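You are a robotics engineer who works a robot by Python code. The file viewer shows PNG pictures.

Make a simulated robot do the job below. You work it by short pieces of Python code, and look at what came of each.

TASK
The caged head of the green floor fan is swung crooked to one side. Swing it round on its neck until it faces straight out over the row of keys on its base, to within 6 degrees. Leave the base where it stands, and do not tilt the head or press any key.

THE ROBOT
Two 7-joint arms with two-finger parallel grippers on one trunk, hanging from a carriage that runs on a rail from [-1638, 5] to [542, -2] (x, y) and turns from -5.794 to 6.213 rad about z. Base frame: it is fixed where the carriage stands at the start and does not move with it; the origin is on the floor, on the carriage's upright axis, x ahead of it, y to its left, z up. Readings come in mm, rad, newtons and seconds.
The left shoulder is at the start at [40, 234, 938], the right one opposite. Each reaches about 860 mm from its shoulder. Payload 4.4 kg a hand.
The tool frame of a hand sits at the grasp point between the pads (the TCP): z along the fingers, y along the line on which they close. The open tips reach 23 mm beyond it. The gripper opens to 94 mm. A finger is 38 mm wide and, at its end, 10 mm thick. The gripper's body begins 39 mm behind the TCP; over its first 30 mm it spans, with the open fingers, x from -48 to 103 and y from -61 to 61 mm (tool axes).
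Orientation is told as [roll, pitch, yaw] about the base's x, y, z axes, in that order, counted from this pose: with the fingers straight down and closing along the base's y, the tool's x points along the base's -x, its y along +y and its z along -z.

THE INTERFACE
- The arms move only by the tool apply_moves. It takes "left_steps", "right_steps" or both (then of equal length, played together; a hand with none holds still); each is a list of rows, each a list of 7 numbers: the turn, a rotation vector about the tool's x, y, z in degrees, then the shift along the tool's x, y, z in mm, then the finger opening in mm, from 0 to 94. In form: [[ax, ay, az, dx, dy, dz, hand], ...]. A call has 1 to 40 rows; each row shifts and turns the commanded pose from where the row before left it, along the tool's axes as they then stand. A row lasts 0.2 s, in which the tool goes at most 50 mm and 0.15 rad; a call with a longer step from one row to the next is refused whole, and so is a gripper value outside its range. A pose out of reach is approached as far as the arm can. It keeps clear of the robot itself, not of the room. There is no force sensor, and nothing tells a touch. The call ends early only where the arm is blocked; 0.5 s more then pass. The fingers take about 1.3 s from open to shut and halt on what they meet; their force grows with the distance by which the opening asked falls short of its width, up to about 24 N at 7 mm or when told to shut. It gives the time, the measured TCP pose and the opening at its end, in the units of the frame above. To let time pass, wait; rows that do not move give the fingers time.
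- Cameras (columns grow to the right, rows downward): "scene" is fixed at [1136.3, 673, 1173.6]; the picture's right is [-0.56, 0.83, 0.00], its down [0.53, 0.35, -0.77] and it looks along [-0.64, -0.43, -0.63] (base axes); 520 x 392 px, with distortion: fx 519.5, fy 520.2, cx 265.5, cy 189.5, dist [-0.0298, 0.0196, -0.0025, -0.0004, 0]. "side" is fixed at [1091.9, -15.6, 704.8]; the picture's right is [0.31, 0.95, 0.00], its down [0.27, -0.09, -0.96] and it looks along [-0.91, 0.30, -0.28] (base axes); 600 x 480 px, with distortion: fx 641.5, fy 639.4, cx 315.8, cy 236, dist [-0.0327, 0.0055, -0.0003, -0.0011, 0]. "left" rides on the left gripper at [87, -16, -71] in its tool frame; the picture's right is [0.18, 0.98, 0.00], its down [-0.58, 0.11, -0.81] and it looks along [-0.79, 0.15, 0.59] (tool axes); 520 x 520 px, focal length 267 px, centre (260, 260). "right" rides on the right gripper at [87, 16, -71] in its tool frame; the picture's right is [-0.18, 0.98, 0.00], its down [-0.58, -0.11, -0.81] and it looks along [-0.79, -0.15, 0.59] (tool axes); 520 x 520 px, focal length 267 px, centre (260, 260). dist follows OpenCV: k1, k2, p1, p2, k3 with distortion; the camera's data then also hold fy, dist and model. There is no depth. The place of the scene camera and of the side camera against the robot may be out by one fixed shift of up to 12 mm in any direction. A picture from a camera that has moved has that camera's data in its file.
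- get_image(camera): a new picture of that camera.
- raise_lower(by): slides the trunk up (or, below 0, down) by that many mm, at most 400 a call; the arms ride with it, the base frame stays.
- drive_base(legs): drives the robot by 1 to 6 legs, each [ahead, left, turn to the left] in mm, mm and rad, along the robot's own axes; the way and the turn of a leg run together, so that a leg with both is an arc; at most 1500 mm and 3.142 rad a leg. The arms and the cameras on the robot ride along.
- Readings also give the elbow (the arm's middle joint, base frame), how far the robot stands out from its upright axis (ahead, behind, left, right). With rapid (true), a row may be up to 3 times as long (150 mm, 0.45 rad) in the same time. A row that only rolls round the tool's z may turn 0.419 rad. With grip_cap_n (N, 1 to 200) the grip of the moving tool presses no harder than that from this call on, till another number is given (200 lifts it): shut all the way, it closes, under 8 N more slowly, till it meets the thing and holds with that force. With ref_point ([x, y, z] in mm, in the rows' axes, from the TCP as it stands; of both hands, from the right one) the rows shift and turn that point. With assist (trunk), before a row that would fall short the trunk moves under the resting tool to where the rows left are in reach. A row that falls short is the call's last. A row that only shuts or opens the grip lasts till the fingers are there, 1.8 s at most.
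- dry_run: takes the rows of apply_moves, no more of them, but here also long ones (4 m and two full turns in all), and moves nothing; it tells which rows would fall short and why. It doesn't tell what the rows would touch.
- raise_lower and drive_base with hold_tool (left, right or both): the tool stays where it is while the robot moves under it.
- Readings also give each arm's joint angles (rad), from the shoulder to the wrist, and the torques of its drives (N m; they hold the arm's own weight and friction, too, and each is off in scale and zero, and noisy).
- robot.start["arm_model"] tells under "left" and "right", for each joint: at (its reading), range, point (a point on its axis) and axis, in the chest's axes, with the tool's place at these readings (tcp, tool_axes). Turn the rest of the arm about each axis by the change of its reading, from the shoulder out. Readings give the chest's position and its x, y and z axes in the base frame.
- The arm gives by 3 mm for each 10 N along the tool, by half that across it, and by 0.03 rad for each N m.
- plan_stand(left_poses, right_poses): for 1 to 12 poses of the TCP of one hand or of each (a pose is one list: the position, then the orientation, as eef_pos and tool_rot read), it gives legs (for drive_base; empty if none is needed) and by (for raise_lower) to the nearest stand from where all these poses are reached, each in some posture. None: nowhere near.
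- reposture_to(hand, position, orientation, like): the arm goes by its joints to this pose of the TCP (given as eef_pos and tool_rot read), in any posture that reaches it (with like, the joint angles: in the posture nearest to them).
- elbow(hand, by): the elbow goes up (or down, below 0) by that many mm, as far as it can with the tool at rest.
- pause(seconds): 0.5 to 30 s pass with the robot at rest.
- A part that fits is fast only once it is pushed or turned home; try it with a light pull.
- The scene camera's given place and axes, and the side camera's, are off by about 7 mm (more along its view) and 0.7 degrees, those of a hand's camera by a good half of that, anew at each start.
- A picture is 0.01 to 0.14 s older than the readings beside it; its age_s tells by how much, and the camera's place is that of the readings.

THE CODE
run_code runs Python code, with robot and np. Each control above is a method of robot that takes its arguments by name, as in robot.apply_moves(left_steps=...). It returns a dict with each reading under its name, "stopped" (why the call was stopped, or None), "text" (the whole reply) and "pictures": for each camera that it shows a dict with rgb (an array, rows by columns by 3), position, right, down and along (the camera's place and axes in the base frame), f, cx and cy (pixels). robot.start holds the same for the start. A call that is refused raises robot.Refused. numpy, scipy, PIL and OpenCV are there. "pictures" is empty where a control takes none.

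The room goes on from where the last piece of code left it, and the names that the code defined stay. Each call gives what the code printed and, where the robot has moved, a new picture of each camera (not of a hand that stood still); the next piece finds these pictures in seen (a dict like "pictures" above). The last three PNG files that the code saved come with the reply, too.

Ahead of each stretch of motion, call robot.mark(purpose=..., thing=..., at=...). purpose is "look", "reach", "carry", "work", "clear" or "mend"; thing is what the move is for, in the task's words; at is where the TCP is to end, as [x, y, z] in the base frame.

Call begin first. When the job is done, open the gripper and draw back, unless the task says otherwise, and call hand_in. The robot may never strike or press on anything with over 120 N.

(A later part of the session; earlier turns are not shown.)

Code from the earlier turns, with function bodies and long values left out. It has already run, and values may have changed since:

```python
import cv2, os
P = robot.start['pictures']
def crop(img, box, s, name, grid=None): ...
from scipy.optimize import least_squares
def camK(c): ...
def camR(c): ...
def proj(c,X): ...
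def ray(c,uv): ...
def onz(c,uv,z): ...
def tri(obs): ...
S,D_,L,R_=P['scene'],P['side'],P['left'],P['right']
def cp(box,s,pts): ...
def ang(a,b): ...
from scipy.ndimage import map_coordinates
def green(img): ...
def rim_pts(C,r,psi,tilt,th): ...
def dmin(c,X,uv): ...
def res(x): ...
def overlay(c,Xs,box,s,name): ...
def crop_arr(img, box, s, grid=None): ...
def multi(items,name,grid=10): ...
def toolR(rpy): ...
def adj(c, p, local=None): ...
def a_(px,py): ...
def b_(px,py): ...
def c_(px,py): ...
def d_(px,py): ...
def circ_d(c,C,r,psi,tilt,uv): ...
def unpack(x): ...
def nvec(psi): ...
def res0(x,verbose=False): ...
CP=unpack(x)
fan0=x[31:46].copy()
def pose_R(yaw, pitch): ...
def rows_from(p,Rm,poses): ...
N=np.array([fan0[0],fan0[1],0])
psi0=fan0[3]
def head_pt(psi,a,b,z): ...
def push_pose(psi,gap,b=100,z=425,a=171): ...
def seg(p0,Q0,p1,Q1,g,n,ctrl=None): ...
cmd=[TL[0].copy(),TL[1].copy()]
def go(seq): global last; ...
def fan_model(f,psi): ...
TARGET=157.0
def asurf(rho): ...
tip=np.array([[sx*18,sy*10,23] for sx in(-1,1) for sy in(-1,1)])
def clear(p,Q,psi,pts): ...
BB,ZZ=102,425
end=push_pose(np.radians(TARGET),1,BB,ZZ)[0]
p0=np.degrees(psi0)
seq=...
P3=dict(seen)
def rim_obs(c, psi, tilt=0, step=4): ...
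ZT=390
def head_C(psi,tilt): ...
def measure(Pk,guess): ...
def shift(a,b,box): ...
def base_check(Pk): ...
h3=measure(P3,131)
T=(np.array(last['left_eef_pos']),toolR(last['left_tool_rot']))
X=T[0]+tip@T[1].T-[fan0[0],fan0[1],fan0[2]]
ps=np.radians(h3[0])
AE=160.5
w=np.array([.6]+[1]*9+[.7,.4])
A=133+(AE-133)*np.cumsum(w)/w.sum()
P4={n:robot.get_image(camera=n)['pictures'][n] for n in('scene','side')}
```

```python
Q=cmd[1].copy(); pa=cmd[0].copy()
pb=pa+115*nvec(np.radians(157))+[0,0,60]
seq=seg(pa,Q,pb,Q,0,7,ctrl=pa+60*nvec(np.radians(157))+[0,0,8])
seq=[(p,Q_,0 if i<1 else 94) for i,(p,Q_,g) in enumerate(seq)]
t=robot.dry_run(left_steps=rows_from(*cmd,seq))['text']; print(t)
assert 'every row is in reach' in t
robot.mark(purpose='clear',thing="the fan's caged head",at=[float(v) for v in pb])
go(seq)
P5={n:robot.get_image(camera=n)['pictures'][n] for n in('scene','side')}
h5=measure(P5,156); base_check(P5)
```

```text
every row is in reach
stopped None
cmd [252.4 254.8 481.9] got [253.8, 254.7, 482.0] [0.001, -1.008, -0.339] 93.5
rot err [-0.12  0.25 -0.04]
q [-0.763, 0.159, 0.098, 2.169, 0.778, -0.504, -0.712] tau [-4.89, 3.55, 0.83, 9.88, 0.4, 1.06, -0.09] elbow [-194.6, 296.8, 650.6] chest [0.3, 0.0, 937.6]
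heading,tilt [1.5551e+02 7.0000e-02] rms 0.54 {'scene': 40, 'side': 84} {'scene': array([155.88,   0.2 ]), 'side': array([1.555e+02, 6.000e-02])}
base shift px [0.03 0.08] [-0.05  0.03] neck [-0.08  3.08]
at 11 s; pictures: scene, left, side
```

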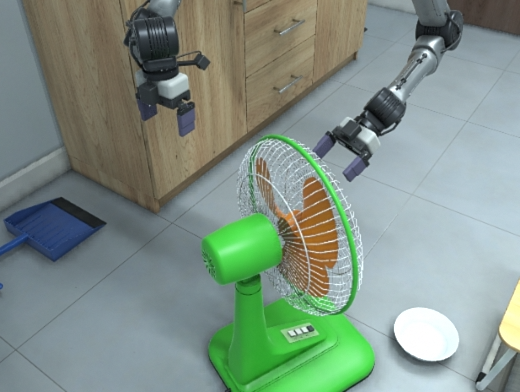

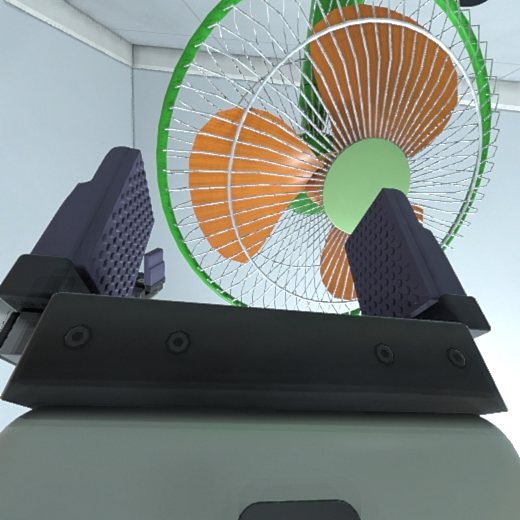

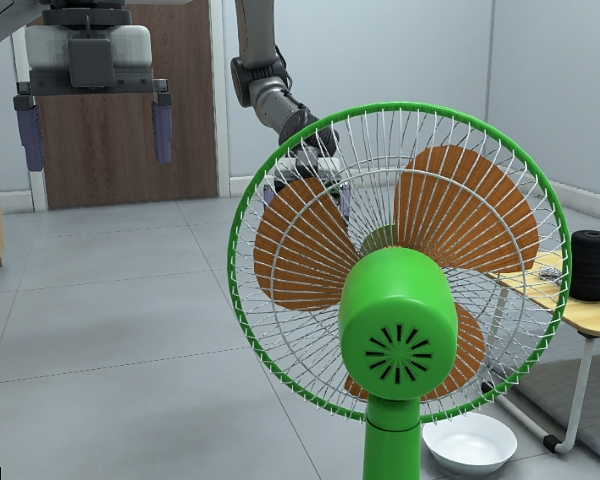

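```python
print('neck seam',shift(D_['rgb'],P5['side']['rgb'],(372,418,415,445)),'column',shift(D_['rgb'],P5['side']['rgb'],(355,428,400,478)))
multi([(D_['rgb'],(340,380,450,480),5),(P5['side']['rgb'],(340,380,450,480),5)],'a.png')
Sc5=adj(P5['scene'],CP['scene'])
line=np.array([N+t*nvec(np.radians(h5[0]))+[0,0,76] for t in np.arange(60,260,5)])
overlay(Sc5,fan_model(fan0,np.radians(h5[0]))[:1]+[line],(190,120,390,392),4,'b.png')
T=(np.array(last['left_eef_pos']),toolR(last['left_tool_rot']))
print('tip clearance',clear(*T,np.radians(h5[0]),np.array([[sx*18,sy*57,23] for sx in(-1,1) for sy in(-1,1)])))
```

```text
neck seam [-0.31 -0.02] column [-0.03  0.03]
tip clearance 105.84438987339058
at 11 s; pictures: a.png, b.png
```

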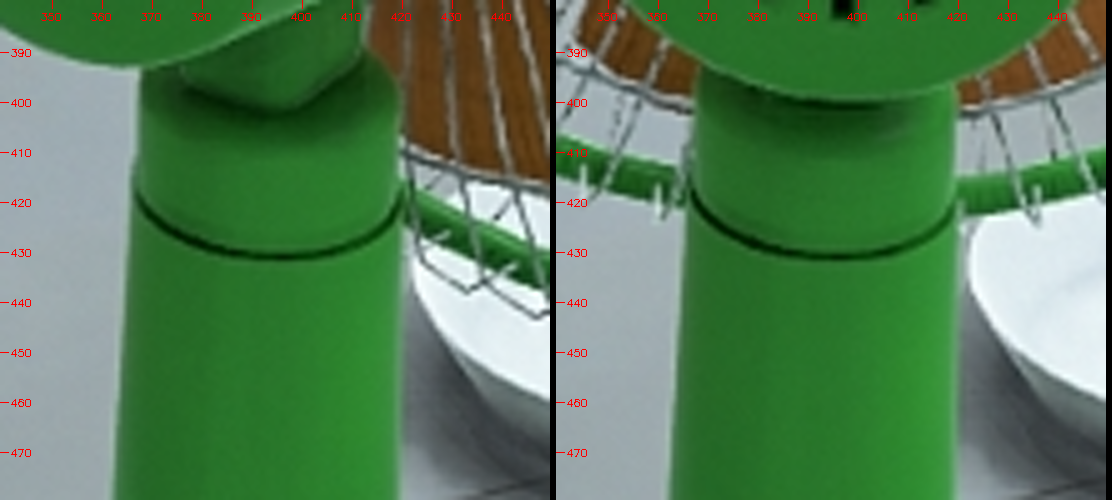

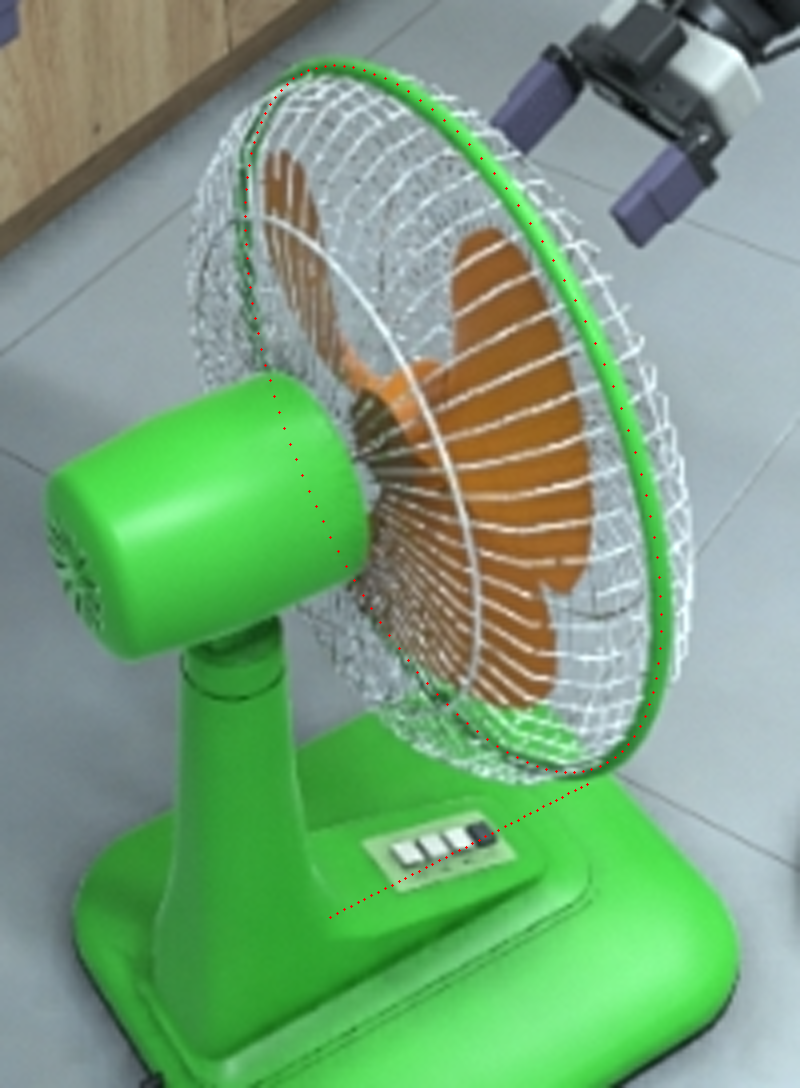

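Request:
hand_in()

```text
Handed in.
```

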